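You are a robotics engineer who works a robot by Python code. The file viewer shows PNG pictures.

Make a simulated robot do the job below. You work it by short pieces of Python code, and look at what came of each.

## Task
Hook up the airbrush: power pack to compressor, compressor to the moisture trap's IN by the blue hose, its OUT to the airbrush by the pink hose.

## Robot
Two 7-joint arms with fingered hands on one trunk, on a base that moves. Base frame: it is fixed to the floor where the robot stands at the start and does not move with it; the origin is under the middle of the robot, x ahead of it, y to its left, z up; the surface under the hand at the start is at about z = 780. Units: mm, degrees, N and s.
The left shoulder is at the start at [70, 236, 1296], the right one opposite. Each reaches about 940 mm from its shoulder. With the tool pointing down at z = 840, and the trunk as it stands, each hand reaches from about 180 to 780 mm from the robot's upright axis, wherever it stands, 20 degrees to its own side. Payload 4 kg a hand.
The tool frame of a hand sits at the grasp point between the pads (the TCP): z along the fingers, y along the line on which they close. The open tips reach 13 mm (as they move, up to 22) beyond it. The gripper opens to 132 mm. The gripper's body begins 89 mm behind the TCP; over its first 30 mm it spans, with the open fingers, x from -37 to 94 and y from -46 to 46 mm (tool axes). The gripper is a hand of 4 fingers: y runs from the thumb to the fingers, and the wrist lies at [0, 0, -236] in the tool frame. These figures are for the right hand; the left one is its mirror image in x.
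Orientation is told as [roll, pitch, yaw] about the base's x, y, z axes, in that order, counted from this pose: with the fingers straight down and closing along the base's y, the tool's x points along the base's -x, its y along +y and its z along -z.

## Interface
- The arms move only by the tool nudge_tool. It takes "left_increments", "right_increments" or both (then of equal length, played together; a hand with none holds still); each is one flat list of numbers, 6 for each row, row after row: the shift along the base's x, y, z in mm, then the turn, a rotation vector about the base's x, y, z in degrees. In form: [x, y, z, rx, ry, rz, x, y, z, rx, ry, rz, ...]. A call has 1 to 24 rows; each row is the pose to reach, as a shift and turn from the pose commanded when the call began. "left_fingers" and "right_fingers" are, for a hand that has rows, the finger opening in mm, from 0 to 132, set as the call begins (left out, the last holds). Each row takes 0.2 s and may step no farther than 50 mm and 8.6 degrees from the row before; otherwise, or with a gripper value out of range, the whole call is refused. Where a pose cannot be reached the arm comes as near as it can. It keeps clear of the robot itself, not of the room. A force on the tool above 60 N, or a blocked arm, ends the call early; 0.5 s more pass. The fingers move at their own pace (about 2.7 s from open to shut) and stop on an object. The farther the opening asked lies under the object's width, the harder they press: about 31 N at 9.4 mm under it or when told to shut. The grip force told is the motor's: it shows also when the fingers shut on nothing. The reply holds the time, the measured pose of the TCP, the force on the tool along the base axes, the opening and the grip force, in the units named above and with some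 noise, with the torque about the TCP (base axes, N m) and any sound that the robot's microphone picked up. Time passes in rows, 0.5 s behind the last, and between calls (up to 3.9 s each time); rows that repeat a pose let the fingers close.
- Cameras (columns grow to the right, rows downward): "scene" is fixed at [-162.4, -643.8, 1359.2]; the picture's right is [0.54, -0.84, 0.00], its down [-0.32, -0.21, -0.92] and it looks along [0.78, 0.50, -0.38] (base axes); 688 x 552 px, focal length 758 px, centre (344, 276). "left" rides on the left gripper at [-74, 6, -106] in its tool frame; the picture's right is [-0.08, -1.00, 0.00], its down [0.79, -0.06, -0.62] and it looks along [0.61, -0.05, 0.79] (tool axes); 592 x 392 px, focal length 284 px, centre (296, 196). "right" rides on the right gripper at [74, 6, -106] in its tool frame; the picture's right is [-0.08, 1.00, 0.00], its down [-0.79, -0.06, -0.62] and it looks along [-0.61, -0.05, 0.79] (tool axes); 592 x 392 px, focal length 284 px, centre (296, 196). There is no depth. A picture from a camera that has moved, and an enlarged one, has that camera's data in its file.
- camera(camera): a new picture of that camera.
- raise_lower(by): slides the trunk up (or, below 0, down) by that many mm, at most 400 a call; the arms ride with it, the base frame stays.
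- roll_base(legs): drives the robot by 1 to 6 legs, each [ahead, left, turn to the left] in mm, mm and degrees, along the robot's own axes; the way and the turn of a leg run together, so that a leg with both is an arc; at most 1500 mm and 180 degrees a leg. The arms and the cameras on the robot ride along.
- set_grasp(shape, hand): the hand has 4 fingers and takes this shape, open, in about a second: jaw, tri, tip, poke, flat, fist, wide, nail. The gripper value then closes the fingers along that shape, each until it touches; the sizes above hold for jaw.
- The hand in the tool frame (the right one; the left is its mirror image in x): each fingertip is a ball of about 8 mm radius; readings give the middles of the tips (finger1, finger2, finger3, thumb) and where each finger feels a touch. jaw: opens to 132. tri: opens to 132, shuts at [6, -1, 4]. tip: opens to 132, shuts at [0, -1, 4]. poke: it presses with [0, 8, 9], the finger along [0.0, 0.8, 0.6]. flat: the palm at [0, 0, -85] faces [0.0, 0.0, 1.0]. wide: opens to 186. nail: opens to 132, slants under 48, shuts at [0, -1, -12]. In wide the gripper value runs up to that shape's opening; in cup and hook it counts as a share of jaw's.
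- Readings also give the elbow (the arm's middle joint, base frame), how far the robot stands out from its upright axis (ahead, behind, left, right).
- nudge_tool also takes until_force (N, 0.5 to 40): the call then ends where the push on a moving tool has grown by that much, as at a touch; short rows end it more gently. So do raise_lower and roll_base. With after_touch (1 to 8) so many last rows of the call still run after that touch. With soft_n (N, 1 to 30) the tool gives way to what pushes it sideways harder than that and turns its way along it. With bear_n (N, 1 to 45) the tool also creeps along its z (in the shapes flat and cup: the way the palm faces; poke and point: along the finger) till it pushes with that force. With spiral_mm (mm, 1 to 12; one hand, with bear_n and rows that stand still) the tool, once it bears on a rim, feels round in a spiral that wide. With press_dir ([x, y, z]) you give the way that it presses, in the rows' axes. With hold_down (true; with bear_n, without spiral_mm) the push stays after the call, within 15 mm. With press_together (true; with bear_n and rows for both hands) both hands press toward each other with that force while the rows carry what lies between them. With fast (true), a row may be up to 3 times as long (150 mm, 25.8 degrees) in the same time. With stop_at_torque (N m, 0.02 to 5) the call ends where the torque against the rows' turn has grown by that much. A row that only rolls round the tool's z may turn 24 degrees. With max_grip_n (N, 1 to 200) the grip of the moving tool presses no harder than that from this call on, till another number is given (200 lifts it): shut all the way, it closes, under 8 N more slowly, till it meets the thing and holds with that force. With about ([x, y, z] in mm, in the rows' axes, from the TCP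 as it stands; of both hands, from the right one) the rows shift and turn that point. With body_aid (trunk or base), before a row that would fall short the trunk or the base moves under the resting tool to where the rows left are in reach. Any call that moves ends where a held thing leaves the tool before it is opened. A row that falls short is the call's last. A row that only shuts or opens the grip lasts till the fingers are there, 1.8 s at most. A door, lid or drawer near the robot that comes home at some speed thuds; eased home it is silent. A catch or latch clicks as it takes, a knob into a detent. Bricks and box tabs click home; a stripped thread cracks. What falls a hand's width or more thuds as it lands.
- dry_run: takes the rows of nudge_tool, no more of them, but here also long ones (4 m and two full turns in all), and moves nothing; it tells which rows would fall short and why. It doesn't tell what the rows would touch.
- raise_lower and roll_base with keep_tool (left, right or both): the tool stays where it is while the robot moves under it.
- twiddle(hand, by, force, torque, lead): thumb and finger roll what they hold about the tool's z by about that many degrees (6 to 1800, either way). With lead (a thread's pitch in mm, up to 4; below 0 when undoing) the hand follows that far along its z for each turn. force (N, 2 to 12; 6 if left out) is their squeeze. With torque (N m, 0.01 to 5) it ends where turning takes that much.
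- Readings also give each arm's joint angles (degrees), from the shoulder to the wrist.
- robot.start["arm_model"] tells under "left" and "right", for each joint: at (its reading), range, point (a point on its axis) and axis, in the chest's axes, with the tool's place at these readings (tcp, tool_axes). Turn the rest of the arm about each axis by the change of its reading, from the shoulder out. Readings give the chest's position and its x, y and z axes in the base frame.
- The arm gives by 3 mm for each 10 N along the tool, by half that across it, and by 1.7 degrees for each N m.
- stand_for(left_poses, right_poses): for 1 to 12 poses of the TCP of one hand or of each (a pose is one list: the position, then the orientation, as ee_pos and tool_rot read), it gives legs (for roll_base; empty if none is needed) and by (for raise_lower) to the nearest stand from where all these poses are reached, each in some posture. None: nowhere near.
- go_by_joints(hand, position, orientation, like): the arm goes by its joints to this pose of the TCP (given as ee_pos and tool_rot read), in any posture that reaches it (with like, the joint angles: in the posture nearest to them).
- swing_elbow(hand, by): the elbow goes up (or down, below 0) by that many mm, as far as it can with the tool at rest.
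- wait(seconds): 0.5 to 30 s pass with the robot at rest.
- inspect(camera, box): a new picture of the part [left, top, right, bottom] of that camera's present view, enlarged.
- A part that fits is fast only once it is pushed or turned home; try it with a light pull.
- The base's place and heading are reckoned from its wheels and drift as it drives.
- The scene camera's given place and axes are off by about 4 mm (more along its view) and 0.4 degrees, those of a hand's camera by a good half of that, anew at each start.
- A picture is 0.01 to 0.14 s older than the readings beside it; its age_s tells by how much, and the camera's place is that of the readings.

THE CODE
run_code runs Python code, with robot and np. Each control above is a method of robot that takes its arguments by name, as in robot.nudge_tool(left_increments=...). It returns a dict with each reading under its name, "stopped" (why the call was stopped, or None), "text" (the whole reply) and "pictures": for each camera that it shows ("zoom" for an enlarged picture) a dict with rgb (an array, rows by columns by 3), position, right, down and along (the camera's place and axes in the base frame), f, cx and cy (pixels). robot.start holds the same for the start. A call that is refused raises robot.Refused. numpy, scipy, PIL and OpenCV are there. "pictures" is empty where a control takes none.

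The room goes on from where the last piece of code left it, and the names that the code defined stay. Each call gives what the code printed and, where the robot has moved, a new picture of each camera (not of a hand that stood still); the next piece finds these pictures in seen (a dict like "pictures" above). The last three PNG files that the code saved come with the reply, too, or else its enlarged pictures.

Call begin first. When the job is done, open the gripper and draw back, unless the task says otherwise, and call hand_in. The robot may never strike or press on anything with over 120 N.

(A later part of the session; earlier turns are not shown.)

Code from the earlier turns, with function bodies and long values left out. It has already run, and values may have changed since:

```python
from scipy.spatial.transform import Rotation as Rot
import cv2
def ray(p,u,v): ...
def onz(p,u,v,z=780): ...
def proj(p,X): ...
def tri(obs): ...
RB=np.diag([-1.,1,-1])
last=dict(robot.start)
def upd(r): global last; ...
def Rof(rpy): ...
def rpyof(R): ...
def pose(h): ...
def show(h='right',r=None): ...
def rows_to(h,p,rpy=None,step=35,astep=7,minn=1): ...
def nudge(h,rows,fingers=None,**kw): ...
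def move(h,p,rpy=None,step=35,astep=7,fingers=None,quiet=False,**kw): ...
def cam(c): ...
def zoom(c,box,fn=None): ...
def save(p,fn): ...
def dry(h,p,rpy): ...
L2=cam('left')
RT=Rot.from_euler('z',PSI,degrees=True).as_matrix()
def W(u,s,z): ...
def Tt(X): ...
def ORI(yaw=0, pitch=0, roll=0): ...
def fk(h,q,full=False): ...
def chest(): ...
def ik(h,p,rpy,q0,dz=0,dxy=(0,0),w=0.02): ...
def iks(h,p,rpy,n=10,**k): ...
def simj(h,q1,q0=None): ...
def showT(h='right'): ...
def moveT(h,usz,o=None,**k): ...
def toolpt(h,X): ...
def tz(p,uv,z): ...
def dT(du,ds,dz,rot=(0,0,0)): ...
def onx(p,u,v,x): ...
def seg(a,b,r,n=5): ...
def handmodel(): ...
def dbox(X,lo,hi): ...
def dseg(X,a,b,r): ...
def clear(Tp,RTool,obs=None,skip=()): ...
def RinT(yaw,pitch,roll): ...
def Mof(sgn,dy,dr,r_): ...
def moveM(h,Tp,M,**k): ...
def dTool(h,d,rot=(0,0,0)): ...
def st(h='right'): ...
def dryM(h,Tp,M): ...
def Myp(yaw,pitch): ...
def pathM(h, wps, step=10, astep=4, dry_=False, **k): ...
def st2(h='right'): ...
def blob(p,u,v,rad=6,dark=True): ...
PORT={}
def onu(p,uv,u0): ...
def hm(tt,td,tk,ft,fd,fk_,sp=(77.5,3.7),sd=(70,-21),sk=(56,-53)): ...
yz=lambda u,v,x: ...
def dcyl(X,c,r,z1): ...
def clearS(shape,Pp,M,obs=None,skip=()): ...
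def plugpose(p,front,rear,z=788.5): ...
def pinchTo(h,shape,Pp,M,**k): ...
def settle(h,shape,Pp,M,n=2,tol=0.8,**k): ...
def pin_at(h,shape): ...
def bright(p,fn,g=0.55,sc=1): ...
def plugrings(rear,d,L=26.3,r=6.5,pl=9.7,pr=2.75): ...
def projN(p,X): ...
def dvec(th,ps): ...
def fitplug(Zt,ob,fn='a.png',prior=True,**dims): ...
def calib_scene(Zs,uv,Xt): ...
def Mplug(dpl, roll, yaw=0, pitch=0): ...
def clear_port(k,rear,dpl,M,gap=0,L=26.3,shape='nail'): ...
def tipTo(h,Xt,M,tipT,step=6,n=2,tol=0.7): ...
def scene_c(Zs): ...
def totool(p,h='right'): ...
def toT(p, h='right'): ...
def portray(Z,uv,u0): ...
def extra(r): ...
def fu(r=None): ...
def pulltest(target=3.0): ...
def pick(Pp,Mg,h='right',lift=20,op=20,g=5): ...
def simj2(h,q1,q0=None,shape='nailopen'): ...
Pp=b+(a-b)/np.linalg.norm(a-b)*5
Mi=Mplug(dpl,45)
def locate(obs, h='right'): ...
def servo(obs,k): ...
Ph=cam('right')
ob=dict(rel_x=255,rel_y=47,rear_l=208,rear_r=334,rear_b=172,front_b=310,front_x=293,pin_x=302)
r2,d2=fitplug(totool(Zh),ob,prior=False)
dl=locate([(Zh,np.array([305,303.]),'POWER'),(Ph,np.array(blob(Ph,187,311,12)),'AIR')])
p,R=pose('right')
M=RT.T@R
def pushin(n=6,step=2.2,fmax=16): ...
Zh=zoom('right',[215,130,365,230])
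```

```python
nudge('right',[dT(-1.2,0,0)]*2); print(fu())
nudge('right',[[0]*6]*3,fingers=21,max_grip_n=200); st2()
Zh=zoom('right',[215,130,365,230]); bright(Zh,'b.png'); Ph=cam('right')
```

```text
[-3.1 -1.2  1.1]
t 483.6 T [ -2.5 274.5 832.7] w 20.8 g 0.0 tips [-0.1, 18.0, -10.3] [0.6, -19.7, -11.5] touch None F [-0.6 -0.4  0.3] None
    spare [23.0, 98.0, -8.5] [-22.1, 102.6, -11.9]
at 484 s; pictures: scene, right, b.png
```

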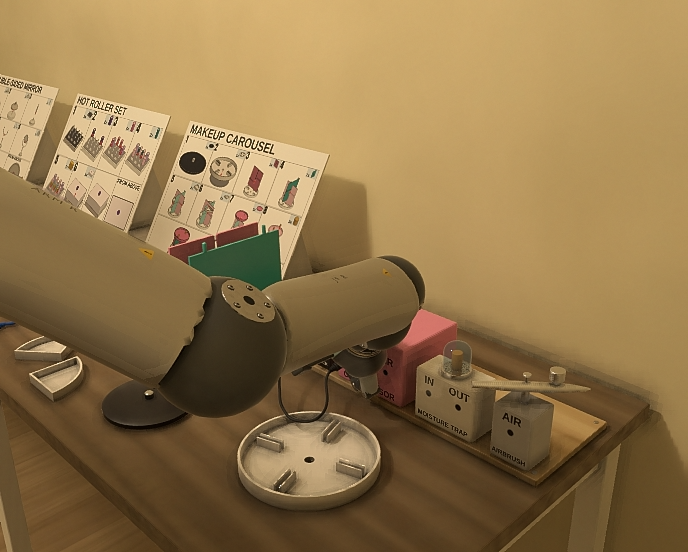

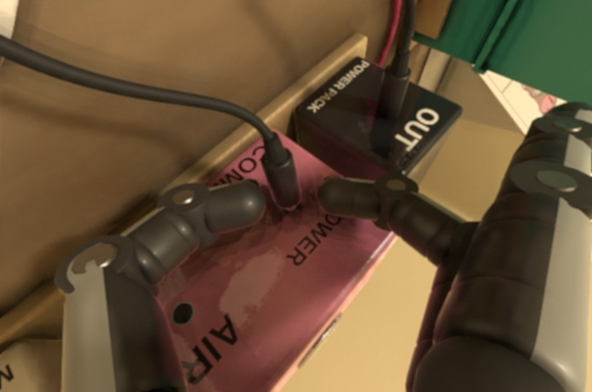

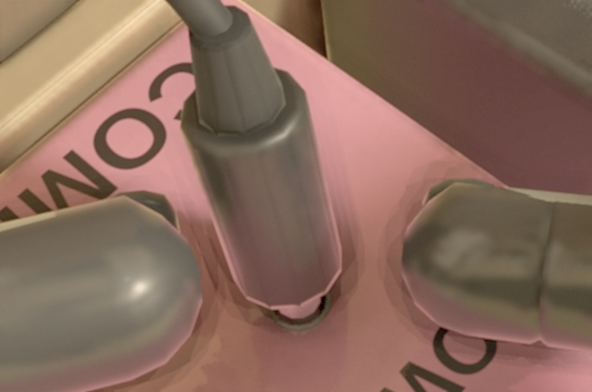

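```python
ob=dict(rel_x=219,rel_y=31,rear_l=184,rear_r=308,rear_b=157,front_l=238,front_r=342,front_b=308,pin_x=298)
r2,d2=fitplug(totool(Zh),ob,prior=False)
dl=locate([(Zh,np.array([302,305.]),'POWER'),(Ph,np.array(blob(Ph,183,314,12)),'AIR')])
p,R=pose('right'); Pt=PORT['POWER']+dl; print('port',Pt,'tip',Tt(p+R@(r2+36*d2)),'front',Tt(p+R@(r2+26.3*d2)),'rear',Tt(p+R@r2),'dir',(RT.T@R@d2).round(3).tolist(),'pinch',pin_at('right','nail'))
G=Tt(p+R@(r2+6*d2)); print('grip at',G)
settle('right','nail',G,Mi,n=3,step=4,tol=0.6)
Zh=zoom('right',[215,150,365,250]); bright(Zh,'b.png'); Ph=cam('right'); st()
```

```text
rear [17.3 -6.3 -7.7] theta 14.2 psi 4.4 axis at x=0 [ 0.  -4.9 -3.3] res [ 2.9  1.7 -2.8 -1.1 -1.8 -1.9  0.8  0.   2.2]
shift [ 1.7 -1.7 -1.4] res [-0.4 -0.4  0.3  0.3]
port [  7.8 266.4 836.1] tip [ 13.9 267.7 834.4] front [  4.4 268.4 832.8] rear [-21.5 270.  828.4] dir [0.984, -0.062, 0.166] pinch [ -6.9 266.3 838.8]
grip at [-15.6 269.6 829.4]
pinch at [-17.5 268.9 828.3]
t 486.0 T [-13.1 277.1 822.2] w 20.8 g 0.1 tips [-0.1, 18.0, -10.3] [0.6, -19.7, -11.5] touch None F [ 0.5  0.2 -0.1] None
at 486 s; pictures: scene, right, a.png, b.png
```

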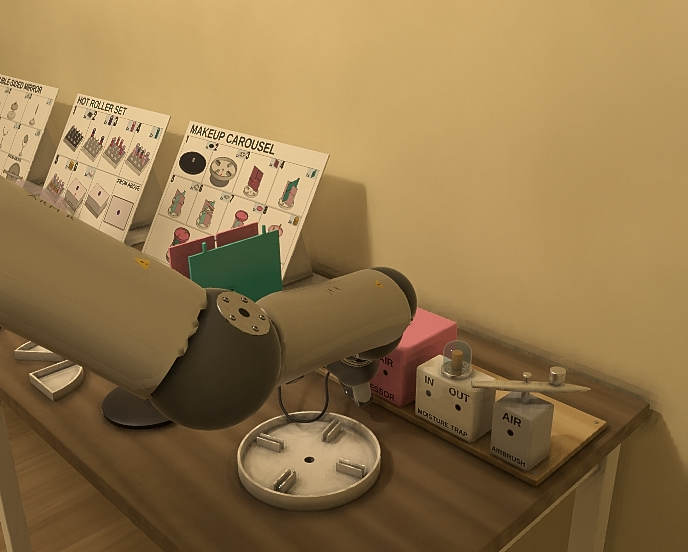

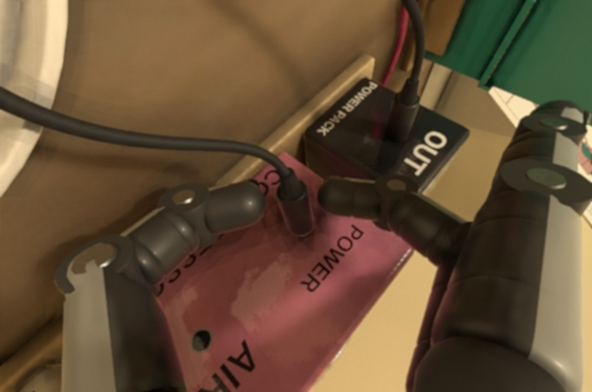

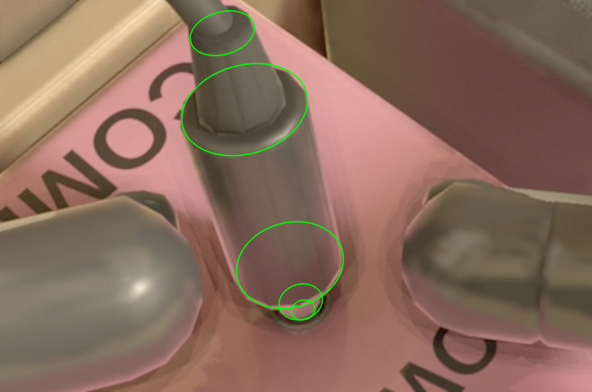

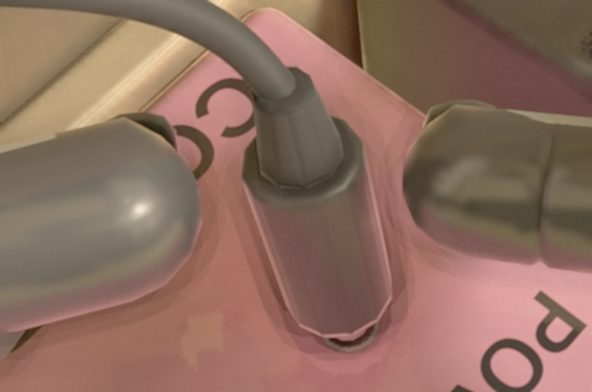

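```python
ob=dict(rel_x=283,rel_y=91,rear_l=244,rear_r=365,rear_b=209,front_l=286,front_r=392,front_b=336,pin_x=347)
r2,d2=fitplug(totool(Zh),ob,prior=False)
c=r2+d2*(0-r2[0])/d2[0]; corr=np.array([r2[0]-6.0,c[1]+2.0,c[2]+11.0]); print('corr',corr)
corr=corr[0]*(-d2)*1.0+np.array([0,corr[1],corr[2]])
if np.linalg.norm(corr)>0.8: nudge('right',[dTool('right',corr)]*3)
r=nudge('right',[[0]*6]*6,fingers=0,max_grip_n=10); st2()
Zh=zoom('right',[215,150,365,250]); bright(Zh,'b.png'); Ph=cam('right')
```

```text
rear [  5.4  -1.3 -13.8] theta 14.4 psi 4.5 axis at x=0 [  0.   -0.8 -12.4] res [ 2.1  1.4 -3.  -0.1 -1.7  0.4 -0.1  0.3  0.7]
corr [-0.6  1.2 -1.4]
t 488.5 T [-11.2 278.6 825.1] w 9.3 g 9.7 tips [0.7, 10.7, -11.8] [-0.2, -15.0, -12.4] touch [None, [0.1, 6.4, -11.0], None, [1.3, -8.0, -13.4]] F [0.2 0.2 0.1] None
    spare [22.7, 85.3, 1.6] [-23.1, 85.1, 0.8]
at 489 s; pictures: scene, right, a.png, b.png
```

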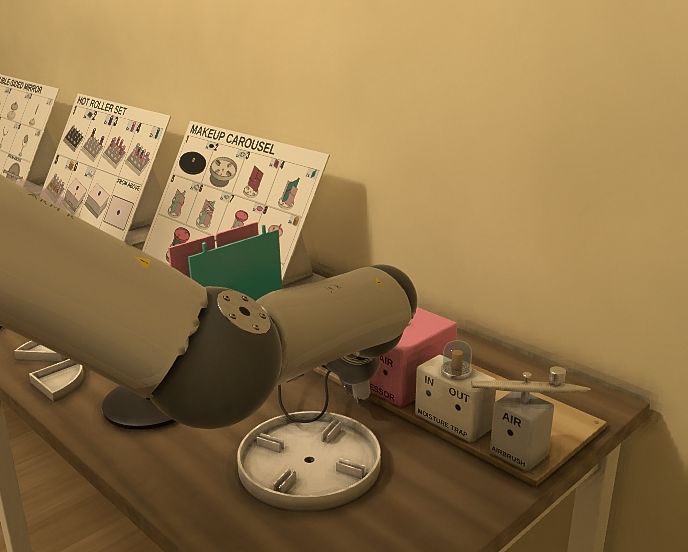

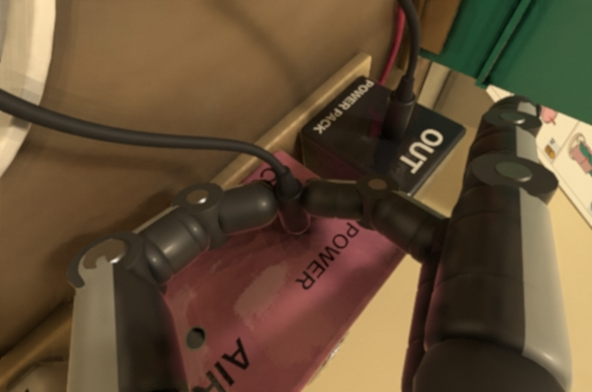

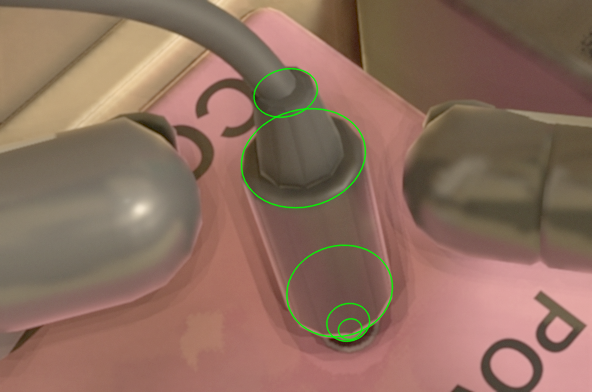

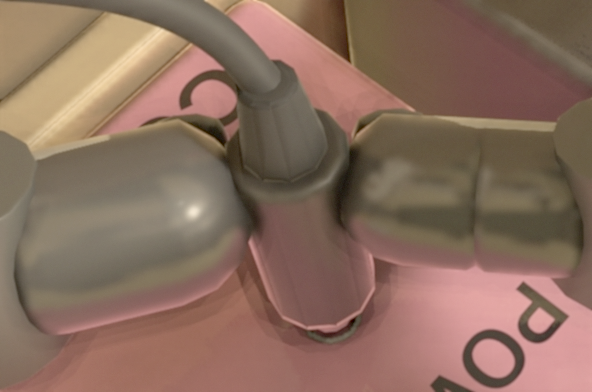

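```python
dl=locate([(Zh,np.array([334,315.]),'POWER'),(Ph,np.array(blob(Ph,195,338,12)),'AIR')]); Pt=PORT['POWER']+dl
p,R=pose('right'); G=Tt(p+R@np.array([0,-2.5,-12])); e=Pt-G; print('port',Pt,'grip',G)
nudge('right',[dT(0.5*a_,e[1]*a_,e[2]*a_) for a_ in (0.3,0.6,1,1,1)]); st()
nudge('right',[[0]*6]*4,fingers=0,max_grip_n=24); st2()
print(pushin())
Zh=zoom('right',[215,150,365,250]); bright(Zh,'b.png')
```

```text
shift [ 5.3 -0.5 -2.7] res [-0.8 -0.7  0.7  0.6]
port [ 11.5 267.6 834.8] grip [-16.  269.1 831.1]
t 489.6 T [-11.9 276.9 828.8] w 8.8 g 9.4 tips [0.6, 10.6, -10.2] [-0.2, -15.0, -12.4] touch [None, [-1.4, 4.3, -10.3], None, [-0.4, -7.7, -13.0]] F [-0.1  0.7 -1.1] None
t 490.9 T [-11.8 277.5 828.5] w 7.6 g 24.0 tips [0.6, 10.6, -10.2] [0.1, -12.9, -13.8] touch [None, [-0.7, 5.6, -10.2], None, [-0.3, -7.4, -12.0]] F [-1.1  1.2 -1.2] None
    spare [23.4, 86.5, -0.5] [-22.6, 77.4, 4.0]
t 491.8 T [-10.8 277.9 826.5] w 7.5 g 24.1 tips [0.6, 10.6, -10.2] [0.1, -12.9, -13.8] touch [None, [-0.7, 5.8, -9.8], None, [-0.2, -7.5, -13.0]] F [-3.7  1.  -0.1] None
t 493.0 T [-10.1 277.8 827.2] w 7.5 g 24.2 tips [0.6, 10.6, -10.2] [0.1, -12.9, -13.8] touch [None, [-0.8, 4.7, -10.7], None, [-0.3, -7.0, -13.9]] F [-5.4  1.2 -0.9] None
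t 494.0 T [ -8.8 278.2 827. ] w 7.7 g 23.9 tips [0.6, 10.6, -10.2] [0.1, -12.9, -13.8] touch [None, [-0.9, 6.7, -9.9], None, [-0.4, -6.2, -13.1]] F [-8.3  1.3 -0.5] None
t 495.0 T [ -7.8 278.1 826.8] w 7.7 g 23.7 tips [0.5, 11.4, -12.4] [0.1, -12.9, -13.8] touch [None, [-0.5, 5.5, -10.2], None, [-0.3, -6.8, -13.1]] F [-10.7   1.3   0.1] None
t 496.1 T [ -5.  277.7 827.6] w 7.8 g 23.9 tips [0.5, 11.4, -12.4] [-0.1, -12.9, -12.8] touch [None, [-0.8, 6.4, -10.6], None, [0.1, -6.6, -13.2]] F [-8.8  1.1 -1. ] None
   >> ['heard: snap']
True
at 496 s; pictures: scene, right, b.png
```

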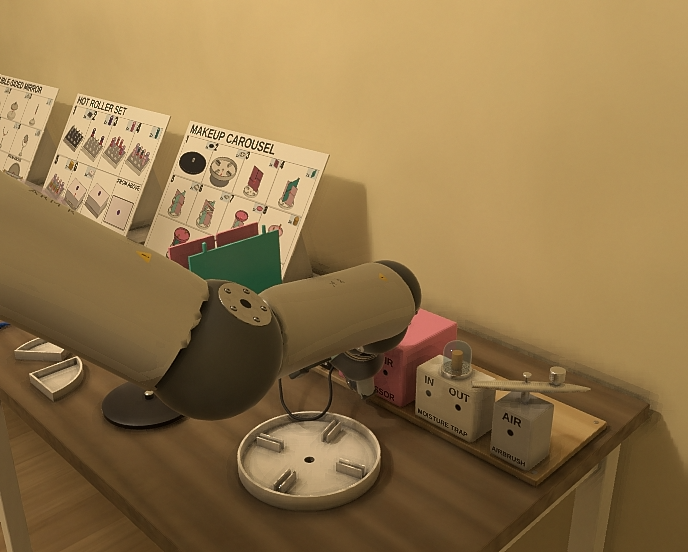

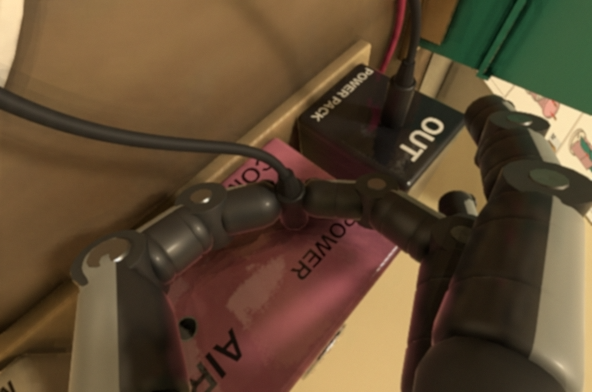

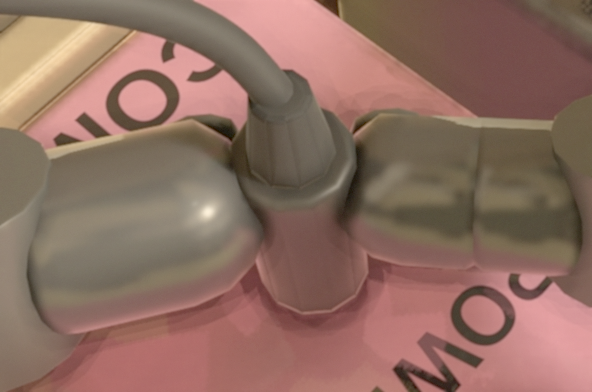

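```python
def finish(k=None):
    if fu()[0]>-11: r=nudge('right',[dT(1,0,0),dT(1.8,0,0),dT(1.8,0,0)],until_force=10); st(); extra(r)
    for i in range(10):
        f=fu()
        if f[0]>2.2: break
        d=min(3,max(1,(3-f[0])*0.22)); cy=np.clip(f[1:]*0.15,-0.7,0.7); nudge('right',[dT(-d,*cy)]*3); extra(last); print('  u %.1f F'%Tt(pose('right')[0])[0],fu())
    nudge('right',[dT(0.8,0,0)]*2)
    nudge('right',[[0]*6]*3,fingers=24,max_grip_n=200); st()
    r=nudge('right',[dTool('right',(0,0,-7*(i+1)))+dT(-1.0*(i+1),0,0) for i in range(5)],until_force=4); st()
finish()
moveT('right',(-120,200,940),(0,-35,15),step=20)
Zs=zoom('scene',[230,290,420,440]); bright(Zs,'b.png',0.7)
```

```text
t 496.9 T [ -3.9 277.6 827.4] w 7.8 g 23.7 tips [0.5, 11.4, -12.4] [-0.1, -12.9, -12.8] touch [None, [-1.8, 6.0, -9.8], None, [0.2, -7.6, -12.9]] F [-9.3  0.1 -0.3] None
  u -4.0 F [-5.9  0.5  0.5]
  u -4.3 F [-3.4  1.3 -1.7]
  u -4.5 F [ 0.9  1.4 -0.8]
  u -4.7 F [ 2.3  0.5 -0.5]
t 502.3 T [ -5.2 278.  828.7] w 24.4 g 0.1 tips [0.7, 20.0, -11.8] [-0.7, -21.9, -13.0] touch None F [ 0.6 -0.   0. ] None
t 504.2 T [-23.6 253.8 851. ] w 24.4 g 0.1 tips [0.7, 20.0, -11.8] [-0.7, -21.9, -13.0] touch None F [-0.5  1.1 -0.9] None
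right t 506.2 T [-121.6  201.7  940.6] rot [18.0, -33.3, -22.4] F(T) [ 0.4 -0.7  0.6] w 24.5 g 0.1 stop None
at 506 s; pictures: scene, right, b.png
```

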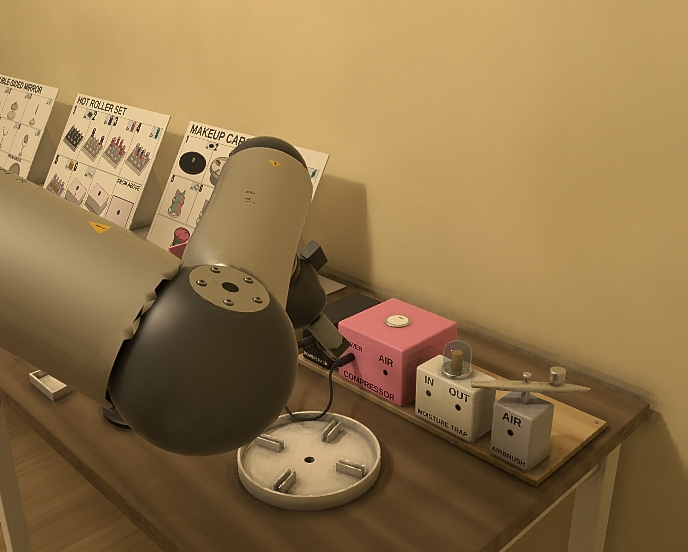

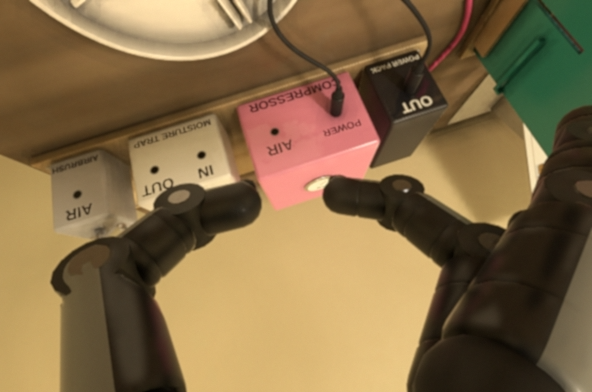

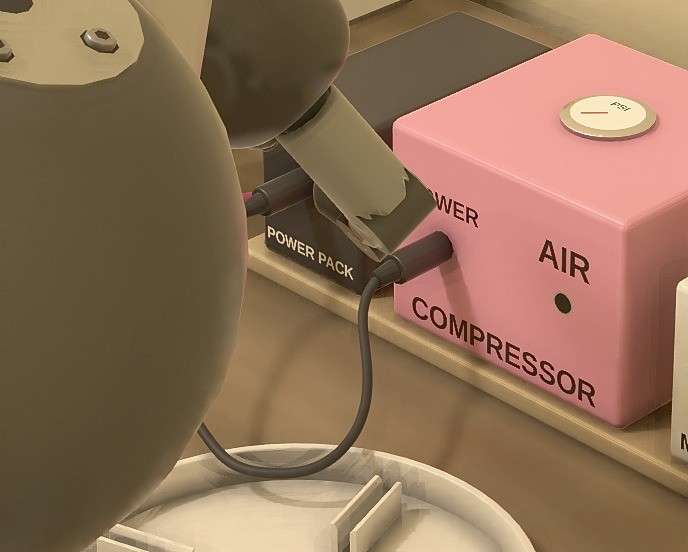

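```python
moveT('right',(-260,300,1020),(10,-30,5),step=25)
Pblack=cam('right'); save(Pblack,'b.png')
r=upd(robot.roll_base(legs=[[0,430,0]])); print(r['stopped'],r['robot x, y, heading']); extra(r)
moveT('right',(-100,810,930),(0,-22,4),step=25); nudge('right',[[0]*6]); print(last['right_joint angles'])
P=cam('right')
```

```text
OFF TARGET [ 6.6 -5.2 -1.1] ['right hand out of reach, approached as far as the arm can: row 8 (row 8: joint 4, 5 at its end (1 is at the shoulder); short by 8.0 mm and 1.0 degrees)']
right t 508.2 T [-252.4  296.3 1018.9] rot [6.5, -30.0, -6.2] F(T) [ 1.1 -0.2  0.7] w 24.5 g 0.0 stop None
None [85.0, 581.3, -13.0]
right t 513.8 T [-98.3 808.  929.5] rot [4.4, -22.0, -13.9] F(T) [-1.2 -0.8  0.3] w 24.5 g 0.0 stop None
[90.0, 19.6, -103.7, 95.8, -66.5, -21.8, 74.3]
at 514 s; pictures: scene, right, left, b.png
```

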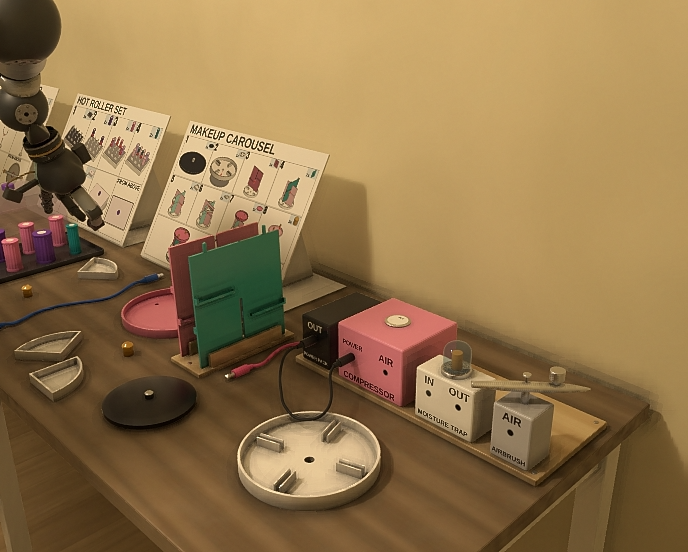

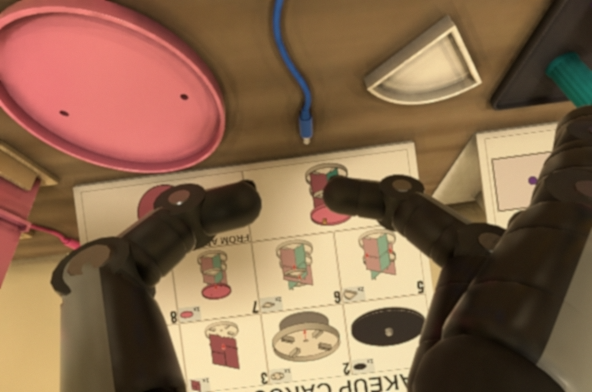

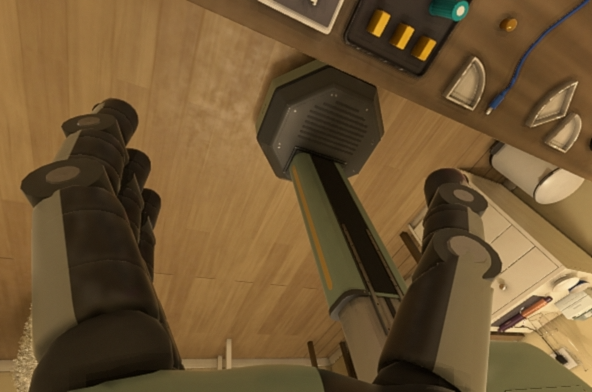

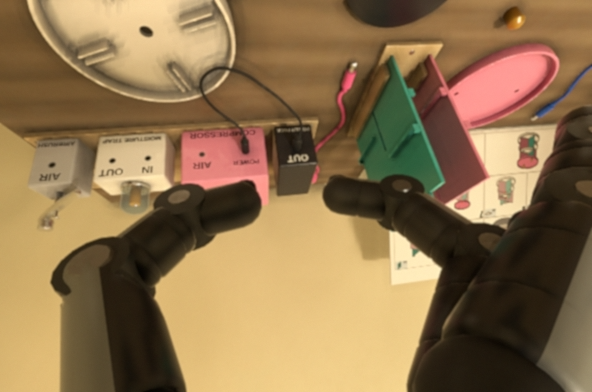

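```python
Z=zoom('right',[255,90,355,156]); bright(Z,'a.png',0.7)
for n,uv,z in [('wedge tip',(365,82),800),('wedge near',(451,16),800),('wedge far',(482,84),800),('wedge arc',(410,104),800),('pinkdish',(226,120),800),('pinkdish2',(205,70),800),('card L',(414,143),782),('card R',(75,187),782),('tray',(492,106),790)]: print(n,tz(P,uv,z))
```

```text
wedge tip [-39.  878.3 800. ]
wedge near [-86.7 933.4 800. ]
wedge far [-20.3 988.4 800. ]
wedge arc [ -6.8 926.1 800. ]
pinkdish [-15.9 750.5 800. ]
pinkdish2 [-69.4 749.5 800. ]
card L [ 77.5 959.9 782. ]
card R [ 81.3 527.4 782. ]
tray [  20.7 1023.6  790. ]
at 514 s; pictures: a.png
```

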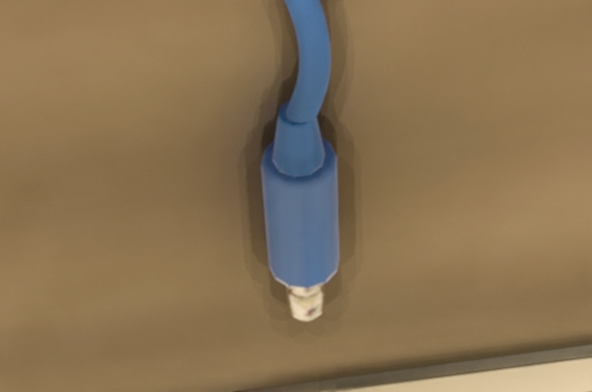

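```python
a,b,yw=plugpose(Z,(304,265),(299,160)); print('tip',tz(Z,(307,310),788.5),'D',76*((W(*b)-Z['position'])@Z['along'])/Z['f'],'pin D',34*((W(*a)-Z['position'])@Z['along'])/Z['f'])
wp=np.array([tz(P,uv,800)[:2] for uv in [(365,82),(385,100),(410,104),(440,101),(482,84),(451,16)]]); print(wp)
from matplotlib.path import Path
def dpoly(X,poly,z1):
    d=np.min([dseg(np.c_[X[:,:2],0*X[:,0]],np.r_[poly[i],0],np.r_[poly[(i+1)%len(poly)],0],0) for i in range(len(poly))],axis=0)
    d=np.where(Path(poly).contains_points(X[:,:2]),-d,d); b_=X[:,2]-z1
    return np.hypot(np.maximum(d,0),np.maximum(b_,0))+np.minimum(np.maximum(d,b_),0)
OBL={'wedge':lambda X:dpoly(X,wp,802),'pdish':lambda X:dcyl(X,(-42,665),90,802),'card':lambda X:(78+0.3*(X[:,2]-782)-X[:,0])*0.95}
Pp=b+(a-b)/np.linalg.norm(a-b)*5.5
for dy in (0,-8,-14):
    for ro in (4,8): print(dy,ro,[clearS(sh,Pp+[0,0,2],RinT(yw+dy,-22,ro),obs=OBL) for sh in ('nail','nailopen')])
```

```text
front [ 30.7 825.9 788.5] rear [  4.2 826.1 788.5] len 26.4 yaw -0.4
tip [ 43.3 826.  788.5] D 13.051047090297148 pin D 6.300949399983249
[[-39.  878.3]
 [-15.8 900.3]
 [ -6.8 926.1]
 [ -5.8 955.3]
 [-20.3 988.4]
 [-86.7 933.4]]
Traceback (most recent call last):
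  File "code116", line 4, in <module>
    from matplotlib.path import Path
ModuleNotFoundError: No module named 'matplotlib'
at 514 s; pictures: none, as the robot has not moved
```

```python
def dpoly(X,poly,z1):
    d=-np.array([cv2.pointPolygonTest(poly.astype(np.float32),(float(x[0]),float(x[1])),True) for x in X]); b_=X[:,2]-z1
    return np.hypot(np.maximum(d,0),np.maximum(b_,0))+np.minimum(np.maximum(d,b_),0)
OBL={'wedge':lambda X:dpoly(X,wp,802),'pdish':lambda X:dcyl(X,(-42,665),90,802),'card':lambda X:(78+0.3*(X[:,2]-782)-X[:,0])*0.95}
Pp=b+(a-b)/np.linalg.norm(a-b)*5.5
for dy in (0,-8,-14):
    for ro in (4,8): print(dy,ro,[clearS(sh,Pp+[0,0,2],RinT(yw+dy,-22,ro),obs=OBL) for sh in ('nail','nailopen')])
# the near plug, from the earlier left-camera picture
for n,uv,z in [('near tip',(403,73),788.5),('near rear',(435,75),788.5),('wedgeA',(411,20),800),('wedgeA2',(455,10),800),('wedgeB',(376,172),800),('wedgeB2',(420,160),800),('wedgeB3',(397,207),800)]: print(n,tz(L2,uv,z))
Lp=seen['left']
for n,uv,z in [('near tip',(488,114),788.5),('near rear',(499,96),788.5),('wedgeA',(473,110),800),('wedgeA2',(445,96),800),('wedgeA3',(474,56),800),('wedgeA4',(484,80),800),('wedgeB',(528,125),800),('wedgeB2',(545,93),800),('wedgeB3',(577,82),800),('knob',(509,25),790)]: print(n,tz(Lp,uv,z))
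```

```text
0 4 [(-10.1, 'wedge'), (-13.2, 'wedge')]
0 8 [(-9.5, 'wedge'), (-12.6, 'wedge')]
-8 4 [(-2.5, 'wedge'), (-5.0, 'wedge')]
-8 8 [(-1.2, 'wedge'), (-2.4, 'wedge')]
-14 4 [(3.3, 'wedge'), (3.3, 'wedge')]
-14 8 [(5.7, 'wedge'), (4.7, 'wedge')]
near tip [-314.3  829.1  788.5]
near rear [-272.6  828.   788.5]
wedgeA [-333.8  874.1  800. ]
wedgeA2 [-290.5  884.7  800. ]
wedgeB [-317.3  720.8  800. ]
wedgeB2 [-255.9  731.4  800. ]
wedgeB3 [-260.9  656.8  800. ]
near tip [-314.9  833.2  788.5]
near rear [-278.7  841.5  788.5]
wedgeA [-319.8  885.3  800. ]
wedgeA2 [-319.5  963.6  800. ]
wedgeA3 [-246.   962.7  800. ]
wedgeA4 [-268.7  910.4  800. ]
wedgeB [-299.5  731.8  800. ]
wedgeB2 [-238.2  760.2  800. ]
wedgeB3 [-197.2  711.3  800. ]
knob [-184.7  931.3  790. ]
at 514 s; pictures: none, as the robot has not moved
```

```python
Pp=b+(a-b)/np.linalg.norm(a-b)*6.5; Mg=RinT(yw-14,-22,6); print([clearS(sh,Pp+[0,0,2],Mg,obs=OBL) for sh in ('nail','nailopen')])
dryM('right',Pp+[0,0,-14],Mg)
pinchTo('right','nail',Pp+[-5,0,40],Mg,step=20,fingers=21); nudge('right',[[0]*6])
Z=zoom('right',[225,85,360,175]); bright(Z,'a.png',0.7)
```

```text
[(5.2, 'wedge'), (4.7, 'wedge')]
right [769.5 405.8 774.5] [  6.5 -21.9 -29.1] -> every row is in reach
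right t 516.5 T [  8.2 828.5 818. ] err [-2.2  0.9 -0.5] F(T) [ 0.3  0.4 -1.1] w 21.5 g 0.1 stop None
at 517 s; pictures: scene, right, a.png
```

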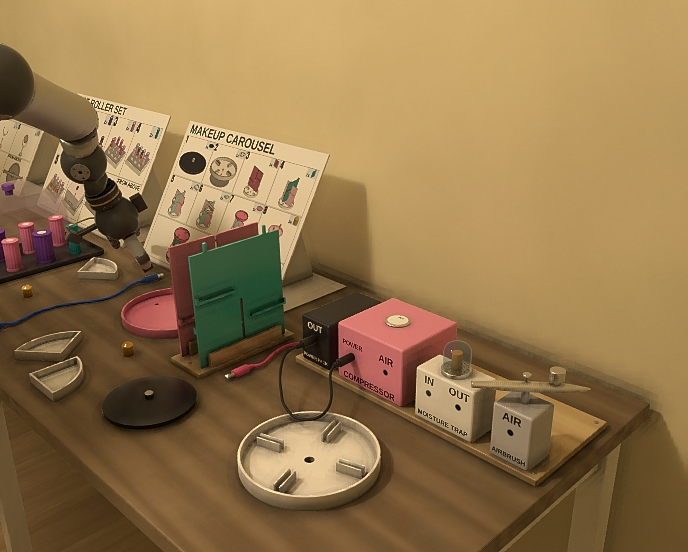

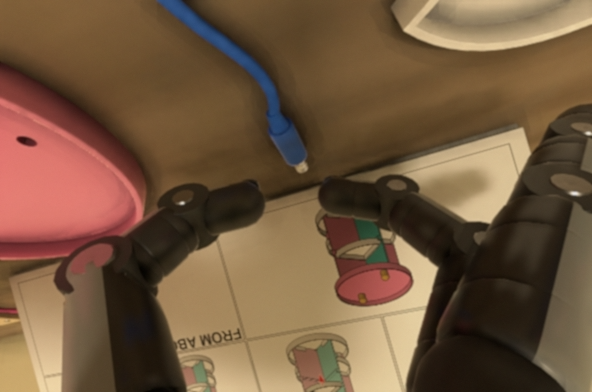

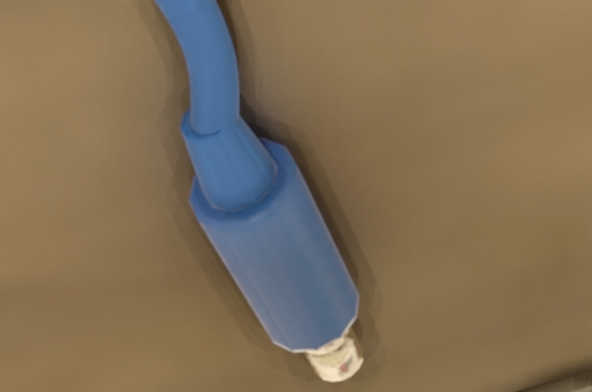

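```python
a,b,yw=plugpose(Z,(310,313),(241,182))
Pp=b+(a-b)/np.linalg.norm(a-b)*6.5
ok=pick(Pp,Mg,op=21,lift=28); print(ok)
Zh=zoom('right',[225,155,360,245]); bright(Zh,'a.png',0.7)
if ok:
    nudge('right',[[0]*6]*5,fingers=0,max_grip_n=12); upd(robot.wait(seconds=1.5)); st2()
    Zh=zoom('right',[225,155,360,245]); bright(Zh,'b.png',0.7)
```

```text
front [ 29.5 825.1 788.5] rear [  2.9 825.6 788.5] len 26.6 yaw -1.1
pinch at [  7.3 826.3 797.9]
t 521.0 T [ 14.2 825.5 780. ] w 21.4 g 0.1 tips [0.0, 18.2, -11.1] [-0.5, -20.0, -13.6] touch [None, None, None, [5.8, -21.0, -3.8]] F [-1.1  0.4  1.9] stopped in row 7 (right hand): the force on the tool changed by as much as was asked; the commanded pose now lies on the row's line, as far along as the tool got
  pinch [  9.5 824.  790. ]
  pinch [  9.3 824.3 790.3] [None, None, None, [5.7, -20.6, -3.2]]
t 524.5 T [ 13.  828.9 780.1] w 9.3 g 5.0 tips [0.4, 12.7, -10.7] [-0.6, -15.0, -13.4] touch [[24.5, 92.0, 1.0], [-1.2, 6.1, -7.8], None, [2.1, -7.9, -11.6]] F [0.2 0.  3.5] None
    spare [23.0, 91.6, -4.7] [-23.1, 85.5, 0.3]
t 525.8 T [ 13.6 826.3 806. ] w 8.0 g 2.2 tips [0.2, 11.2, -11.6] [-0.6, -15.0, -13.4] touch [None, [-1.8, 5.8, -6.8], None, [0.6, -7.2, -9.3]] F [-0.1  0.4 -0.3] None
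    spare [23.0, 88.8, -1.7] [-22.4, 88.6, -1.9]
True
t 528.6 T [ 13.8 826.2 805.8] w 7.7 g 4.8 tips [0.2, 11.2, -11.6] [-0.6, -15.0, -13.4] touch [None, [-4.2, 5.5, -4.7], None, [-1.7, -8.5, -7.1]] F [-0.  -0.  -0.3] None
    spare [23.1, 80.0, 2.5] [-22.9, 79.6, 2.4]
at 529 s; pictures: scene, right, a.png, b.png
```

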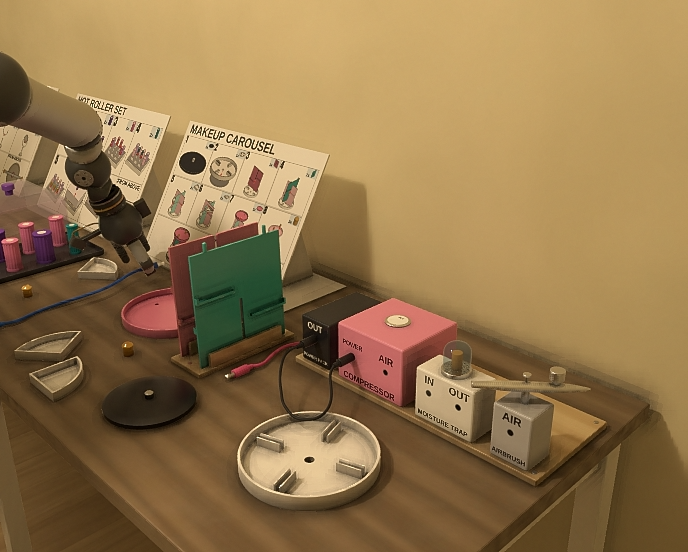

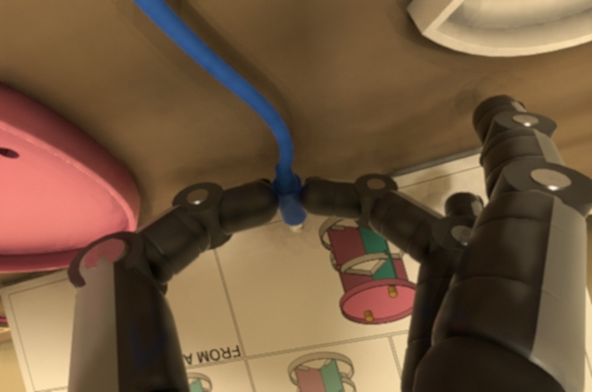

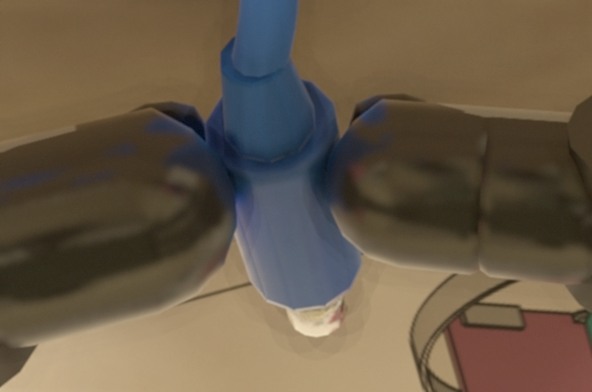

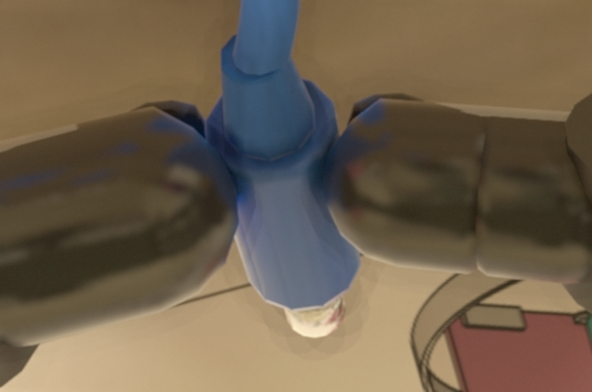

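```python
wps=[((0,826,880),RinT(-8,-42,4)),((-55,828,980),RinT(0,-65,0)),((-140,830,1080),RinT(10,-85,0)),((-200,830,1150),RinT(20,-90,0)),((-225,825,1200),RinT(20,-90,0))]
pathM('right',wps,dry_=True)
pathM('right',wps[:2]); st()
if last.get('right_touch'): pathM('right',wps[2:]); upd(robot.wait(seconds=1)); st(); print(last['right_joint angles'],Tt(last['right_elbow']))
Zh=zoom('right',[225,155,360,245]); bright(Zh,'b.png',0.7)
```

```text
code41:28: UserWarning: Gimbal lock detected. Setting third angle to zero since it is not possible to uniquely determine all angles.
  def RinT(yaw,pitch,roll): return RT.T@Rof(ORI(yaw,pitch,roll))
51 right hand would fall short: row 23, 24 (row 23: joint 4 at its end (1 is at the shoulder); short by 16.0 mm and 0.0 degrees; the last pose is in reach with the trunk moved by 100.0 mm; with body_aid the robot looks for a place from which the rows are in reach)
end err [ 0.1 -0.3 -0.1] []
t 533.0 T [-54.9 827.7 979.9] w 7.6 g 5.5 tips [0.2, 11.2, -11.6] [-0.6, -15.0, -13.4] touch [None, [-2.2, 4.4, -4.5], None, [-2.4, -8.8, -6.2]] F [ 1.   0.1 -0.2] None
end err [ 19.7   3.8 -35.8] ['right hand out of reach, approached as far as the arm can: row 2 (row 2: joint 4 at its end (1 is at the shoulder); short by 5.0 mm and 0.0 degrees)']
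t 541.7 T [-205.3  829.3 1164.4] w 7.3 g 5.3 tips [0.2, 11.2, -11.6] [-0.8, -14.3, -12.3] touch [None, [-3.4, 5.0, -5.2], None, [-3.3, -7.0, -7.2]] F [-0.  -0.2 -0.3] None
[75.2, 29.6, -91.5, 144.1, -78.7, -105.6, 74.0] [-321.   464.1 1220.4]
at 542 s; pictures: scene, right, b.png
```

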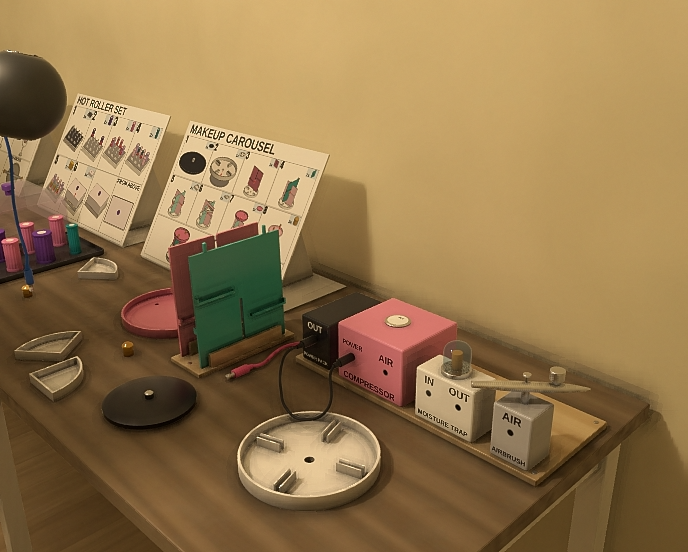

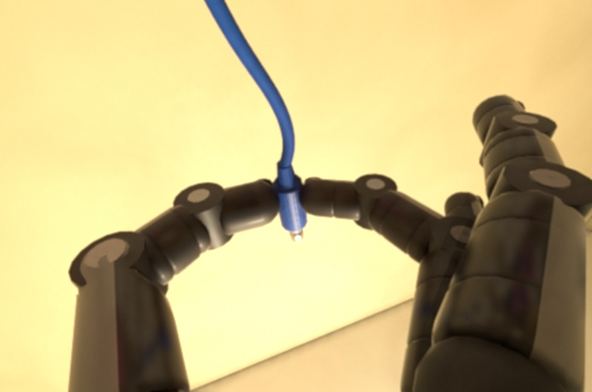

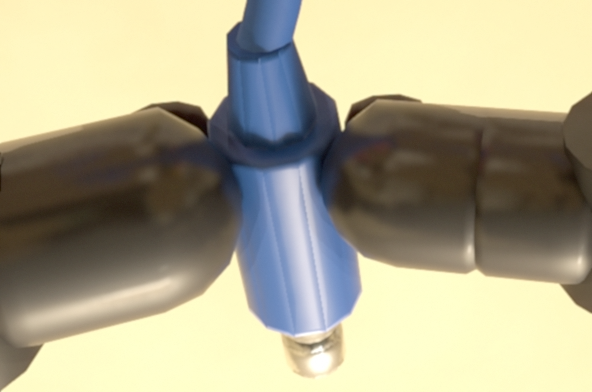

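```python
r=upd(robot.raise_lower(by=70)); st()
for d in (-170,-170,-170):
    r=upd(robot.roll_base(legs=[[0,d,0]])); extra(r); st()
    if not last.get('right_touch') or r['stopped']: break
print(r['robot x, y, heading'],r['right_joint angles'])
upd(robot.wait(seconds=2))
zoom('left',[400,0,592,130],'b.png');
```

```text
t 543.1 T [-205.1  830.3 1233.4] w 7.3 g 5.9 tips [0.2, 11.2, -11.6] [-0.8, -14.3, -12.3] touch [None, [-3.1, 5.1, -4.7], None, [-3.3, -6.2, -6.9]] F [-0.   0.1 -1.4] None
t 545.0 T [-207.6  666.9 1234.4] w 7.3 g 5.1 tips [0.2, 11.2, -11.6] [-0.8, -14.3, -12.3] touch [None, [-3.1, 5.1, -4.8], None, [-3.3, -7.1, -6.5]] F [ 0.9  0.5 -0.2] None
t 547.2 T [-210.   497.8 1233.8] w 7.3 g 5.3 tips [0.2, 11.2, -11.6] [-0.8, -14.3, -12.3] touch [None, [-3.0, 5.6, -4.3], None, [-3.2, -6.8, -6.8]] F [ 0.6  0.9 -0.3] None
t 549.7 T [-211.3  324.2 1233.8] w 7.3 g 5.6 tips [0.2, 11.2, -11.6] [-0.8, -14.3, -12.3] touch [None, [-2.3, 5.9, -5.6], None, [-2.9, -7.5, -7.1]] F [-0.6 -0.7 -1.1] None
[-26.9, 81.6, -12.5] [75.0, 29.8, -90.9, 144.3, -78.8, -105.3, 73.5]
at 552 s; pictures: scene, right, left, b.png
```

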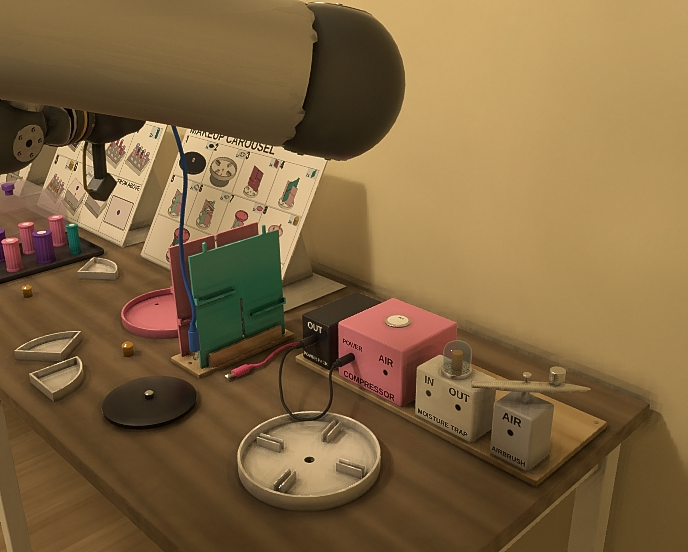

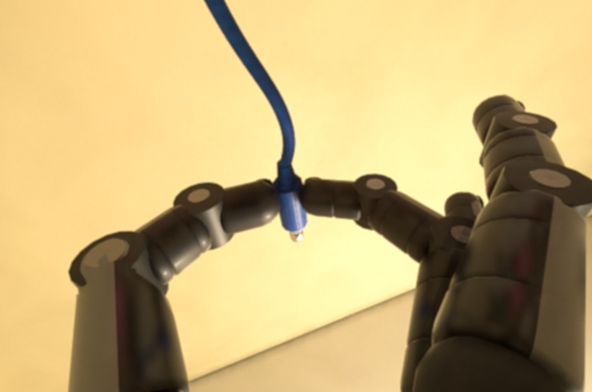

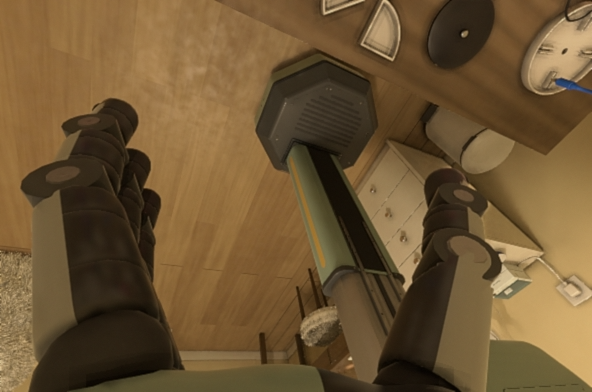

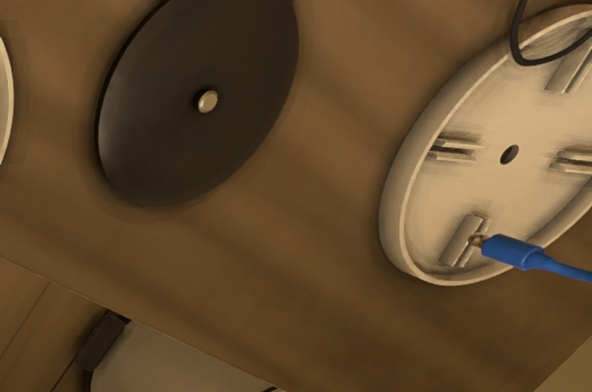

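```python
import warnings; warnings.filterwarnings('ignore')
def RinT(yaw,pitch,roll): return Rot.from_euler('z',yaw,degrees=True).as_matrix()@Rot.from_euler('x',roll,degrees=True).as_matrix()@Rot.from_euler('y',pitch,degrees=True).as_matrix()@RB
X,e=tri([(seen['scene'],193,353),(seen['left'],553,80)]); off=Tt(X)-Tt(pose('right')[0]); print(Tt(X),off,e)
A=np.array([-228,5,815])-off; print(A)
w1=[((-150,220,1220),RinT(30,-88,0)),((-150,80,1200),RinT(40,-88,0)),(A,RinT(45,-88,0))]
w2=[(A+[4,4,-32],RinT(45,-88,0)),(A+[35,40,-58],RinT(45,-82,0)),((-135,105,1020),RinT(40,-68,0)),((-100,160,945),RinT(25,-45,10)),((-75,195,885),RinT(8,-22,30))]
pathM('right',w1,dry_=True); pathM('right',w1+w2,dry_=True)
```

```text
[-225.   320.5  915.3] [ -13.4   -6.6 -319.6] [array([-0.9,  0.7]), array([ 0.9, -0.5])]
[-214.6   11.6 1134.6]
41 right hand would fall short: row 1, 2, 3, 7, 8, 9, 10, 11, 12, 13, 14, 15, 16, 17, 18, 19, 20, 21, 22, 23, 24 (row 1: joint 4, 5 at its end (1 is at the shoulder); short by 5.0 mm and 1.0 degrees; another posture of the arm reaches the last pose; with body_aid the robot looks for a place from which the rows are in reach)
78 right hand would fall short: row 1, 5, 6, 7, 8, 9, 10, 11, 12, 13, 14, 15, 16, 17, 18, 19, 20, 21, 22, 23, 24 (row 1: joint 4, 5 at its end (1 is at the shoulder); short by 5.0 mm and 1.0 degrees; another posture of the arm reaches the last pose; with body_aid the robot looks for a place from which the rows are in reach)
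at 552 s; pictures: scene
```

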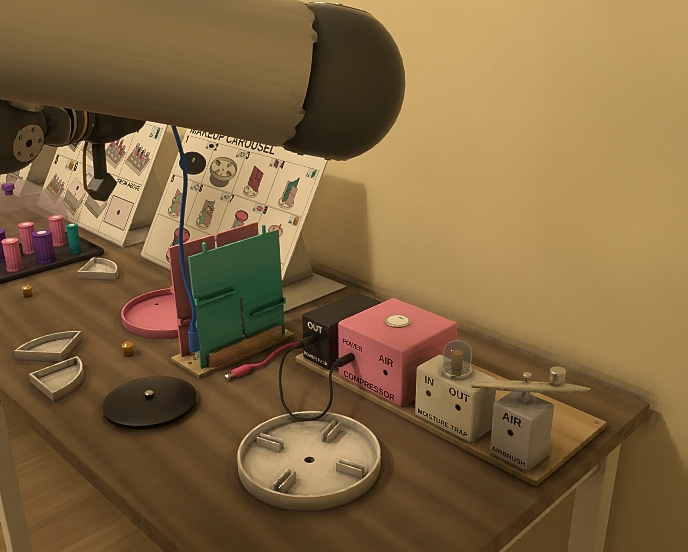

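```python
pathM('right',[((-120,310,1225),RinT(25,-88,0))],dry_=True)
pathM('right',[((-120,310,1225),RinT(25,-88,0))]); st(); print(last['right_joint angles'],Tt(last['right_elbow']))
for P_,o in [(A,(45,-88,0)),((-120,310,1225),(25,-88,0))]: iks('right',W(*P_),rpyof(RT@RinT(*o)),n=8); print()
r=upd(robot.swing_elbow(hand='right',by=-200)); print(last['right_joint angles'],Tt(last['right_elbow'])); st()
w1=[((-130,200,1215),RinT(35,-88,0)),((-150,80,1190),RinT(42,-88,0)),(A,RinT(45,-88,0))]
pathM('right',w1,dry_=True); pathM('right',w1+w2,dry_=True)
```

```text
11 every row is in reach
end err [-0.1  0.1 -1.2] []
t 555.4 T [-120.1  310.1 1223.8] w 6.8 g 5.6 tips [0.2, 11.2, -11.6] [-0.8, -14.3, -12.3] touch [None, [-3.4, 5.9, -4.9], None, [-2.9, -6.6, -5.2]] F [-1.3 -0.5 -0.3] None
[119.9, 0.2, -142.6, 130.3, -83.9, -92.9, 142.2] [-314.8  123.3 1517.6]
   [-25.2  39.4  33.2 113.6 -49.6  27.9 -49.6] mg 30 elbow [-144.6 -367.9 1125.8]
   [ -5.   96.3 -49.7 114.1  43.8  29.3 -16.3] mg 30 elbow [ -64.9 -502.2 1383.3]
   [ 28.7  94.9 -79.9 114.4  38.6  30.3 -18.1] mg 30 elbow [ -80.8 -499.6 1372.3]

   [  71.9   45.  -109.3  131.2   54.5  -48.8  -46.9] mg 13 elbow [ 185.4 -432.  1278. ]
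   [ 54.3  46.2 -88.7 131.6  44.1 -46.5 -52. ] mg 12 elbow [ 149.  -428.8 1217.9]
   [ 12.   26.2 -37.1 132.5  11.4 -42.5 -68.9] mg 12 elbow [  49.  -311.9 1062.4]
   [  1.8   8.9 -21.8 132.5  -5.1 -42.2 -77.6] mg 11 elbow [  20.3 -208.7 1026. ]

[119.9, 0.2, -142.6, 130.3, -83.9, -92.9, 142.1] [-313.2  124.  1524. ]
t 557.1 T [-120.3  310.3 1223.6] w 6.8 g 5.0 tips [0.2, 11.2, -11.6] [-0.8, -14.3, -12.3] touch [None, [-3.1, 5.7, -4.4], None, [-3.0, -6.9, -6.1]] F [ 0.3 -0.   0.2] None
37 right hand would fall short: row 3, 4, 5, 6, 7, 8, 9, 10, 11, 12, 13, 14, 15, 16, 17, 18, 19, 20, 21, 22, 23, 24 (row 3: joint 3, 5 at its end (1 is at the shoulder); short by 20.0 mm and 2.0 degrees; another posture of the arm reaches the last pose; with body_aid the robot looks for a place from which the rows are in reach)
74 right hand would fall short: row 2, 3, 4, 5, 6, 7, 8, 9, 10, 11, 12, 13, 14, 15, 16, 17, 18, 19, 20, 21, 22, 23, 24 (row 2: joint 3, 5 at its end (1 is at the shoulder); short by 19.0 mm and 2.0 degrees; another posture of the arm reaches the last pose; with body_aid the robot looks for a place from which the rows are in reach)
at 557 s; pictures: scene, right
```

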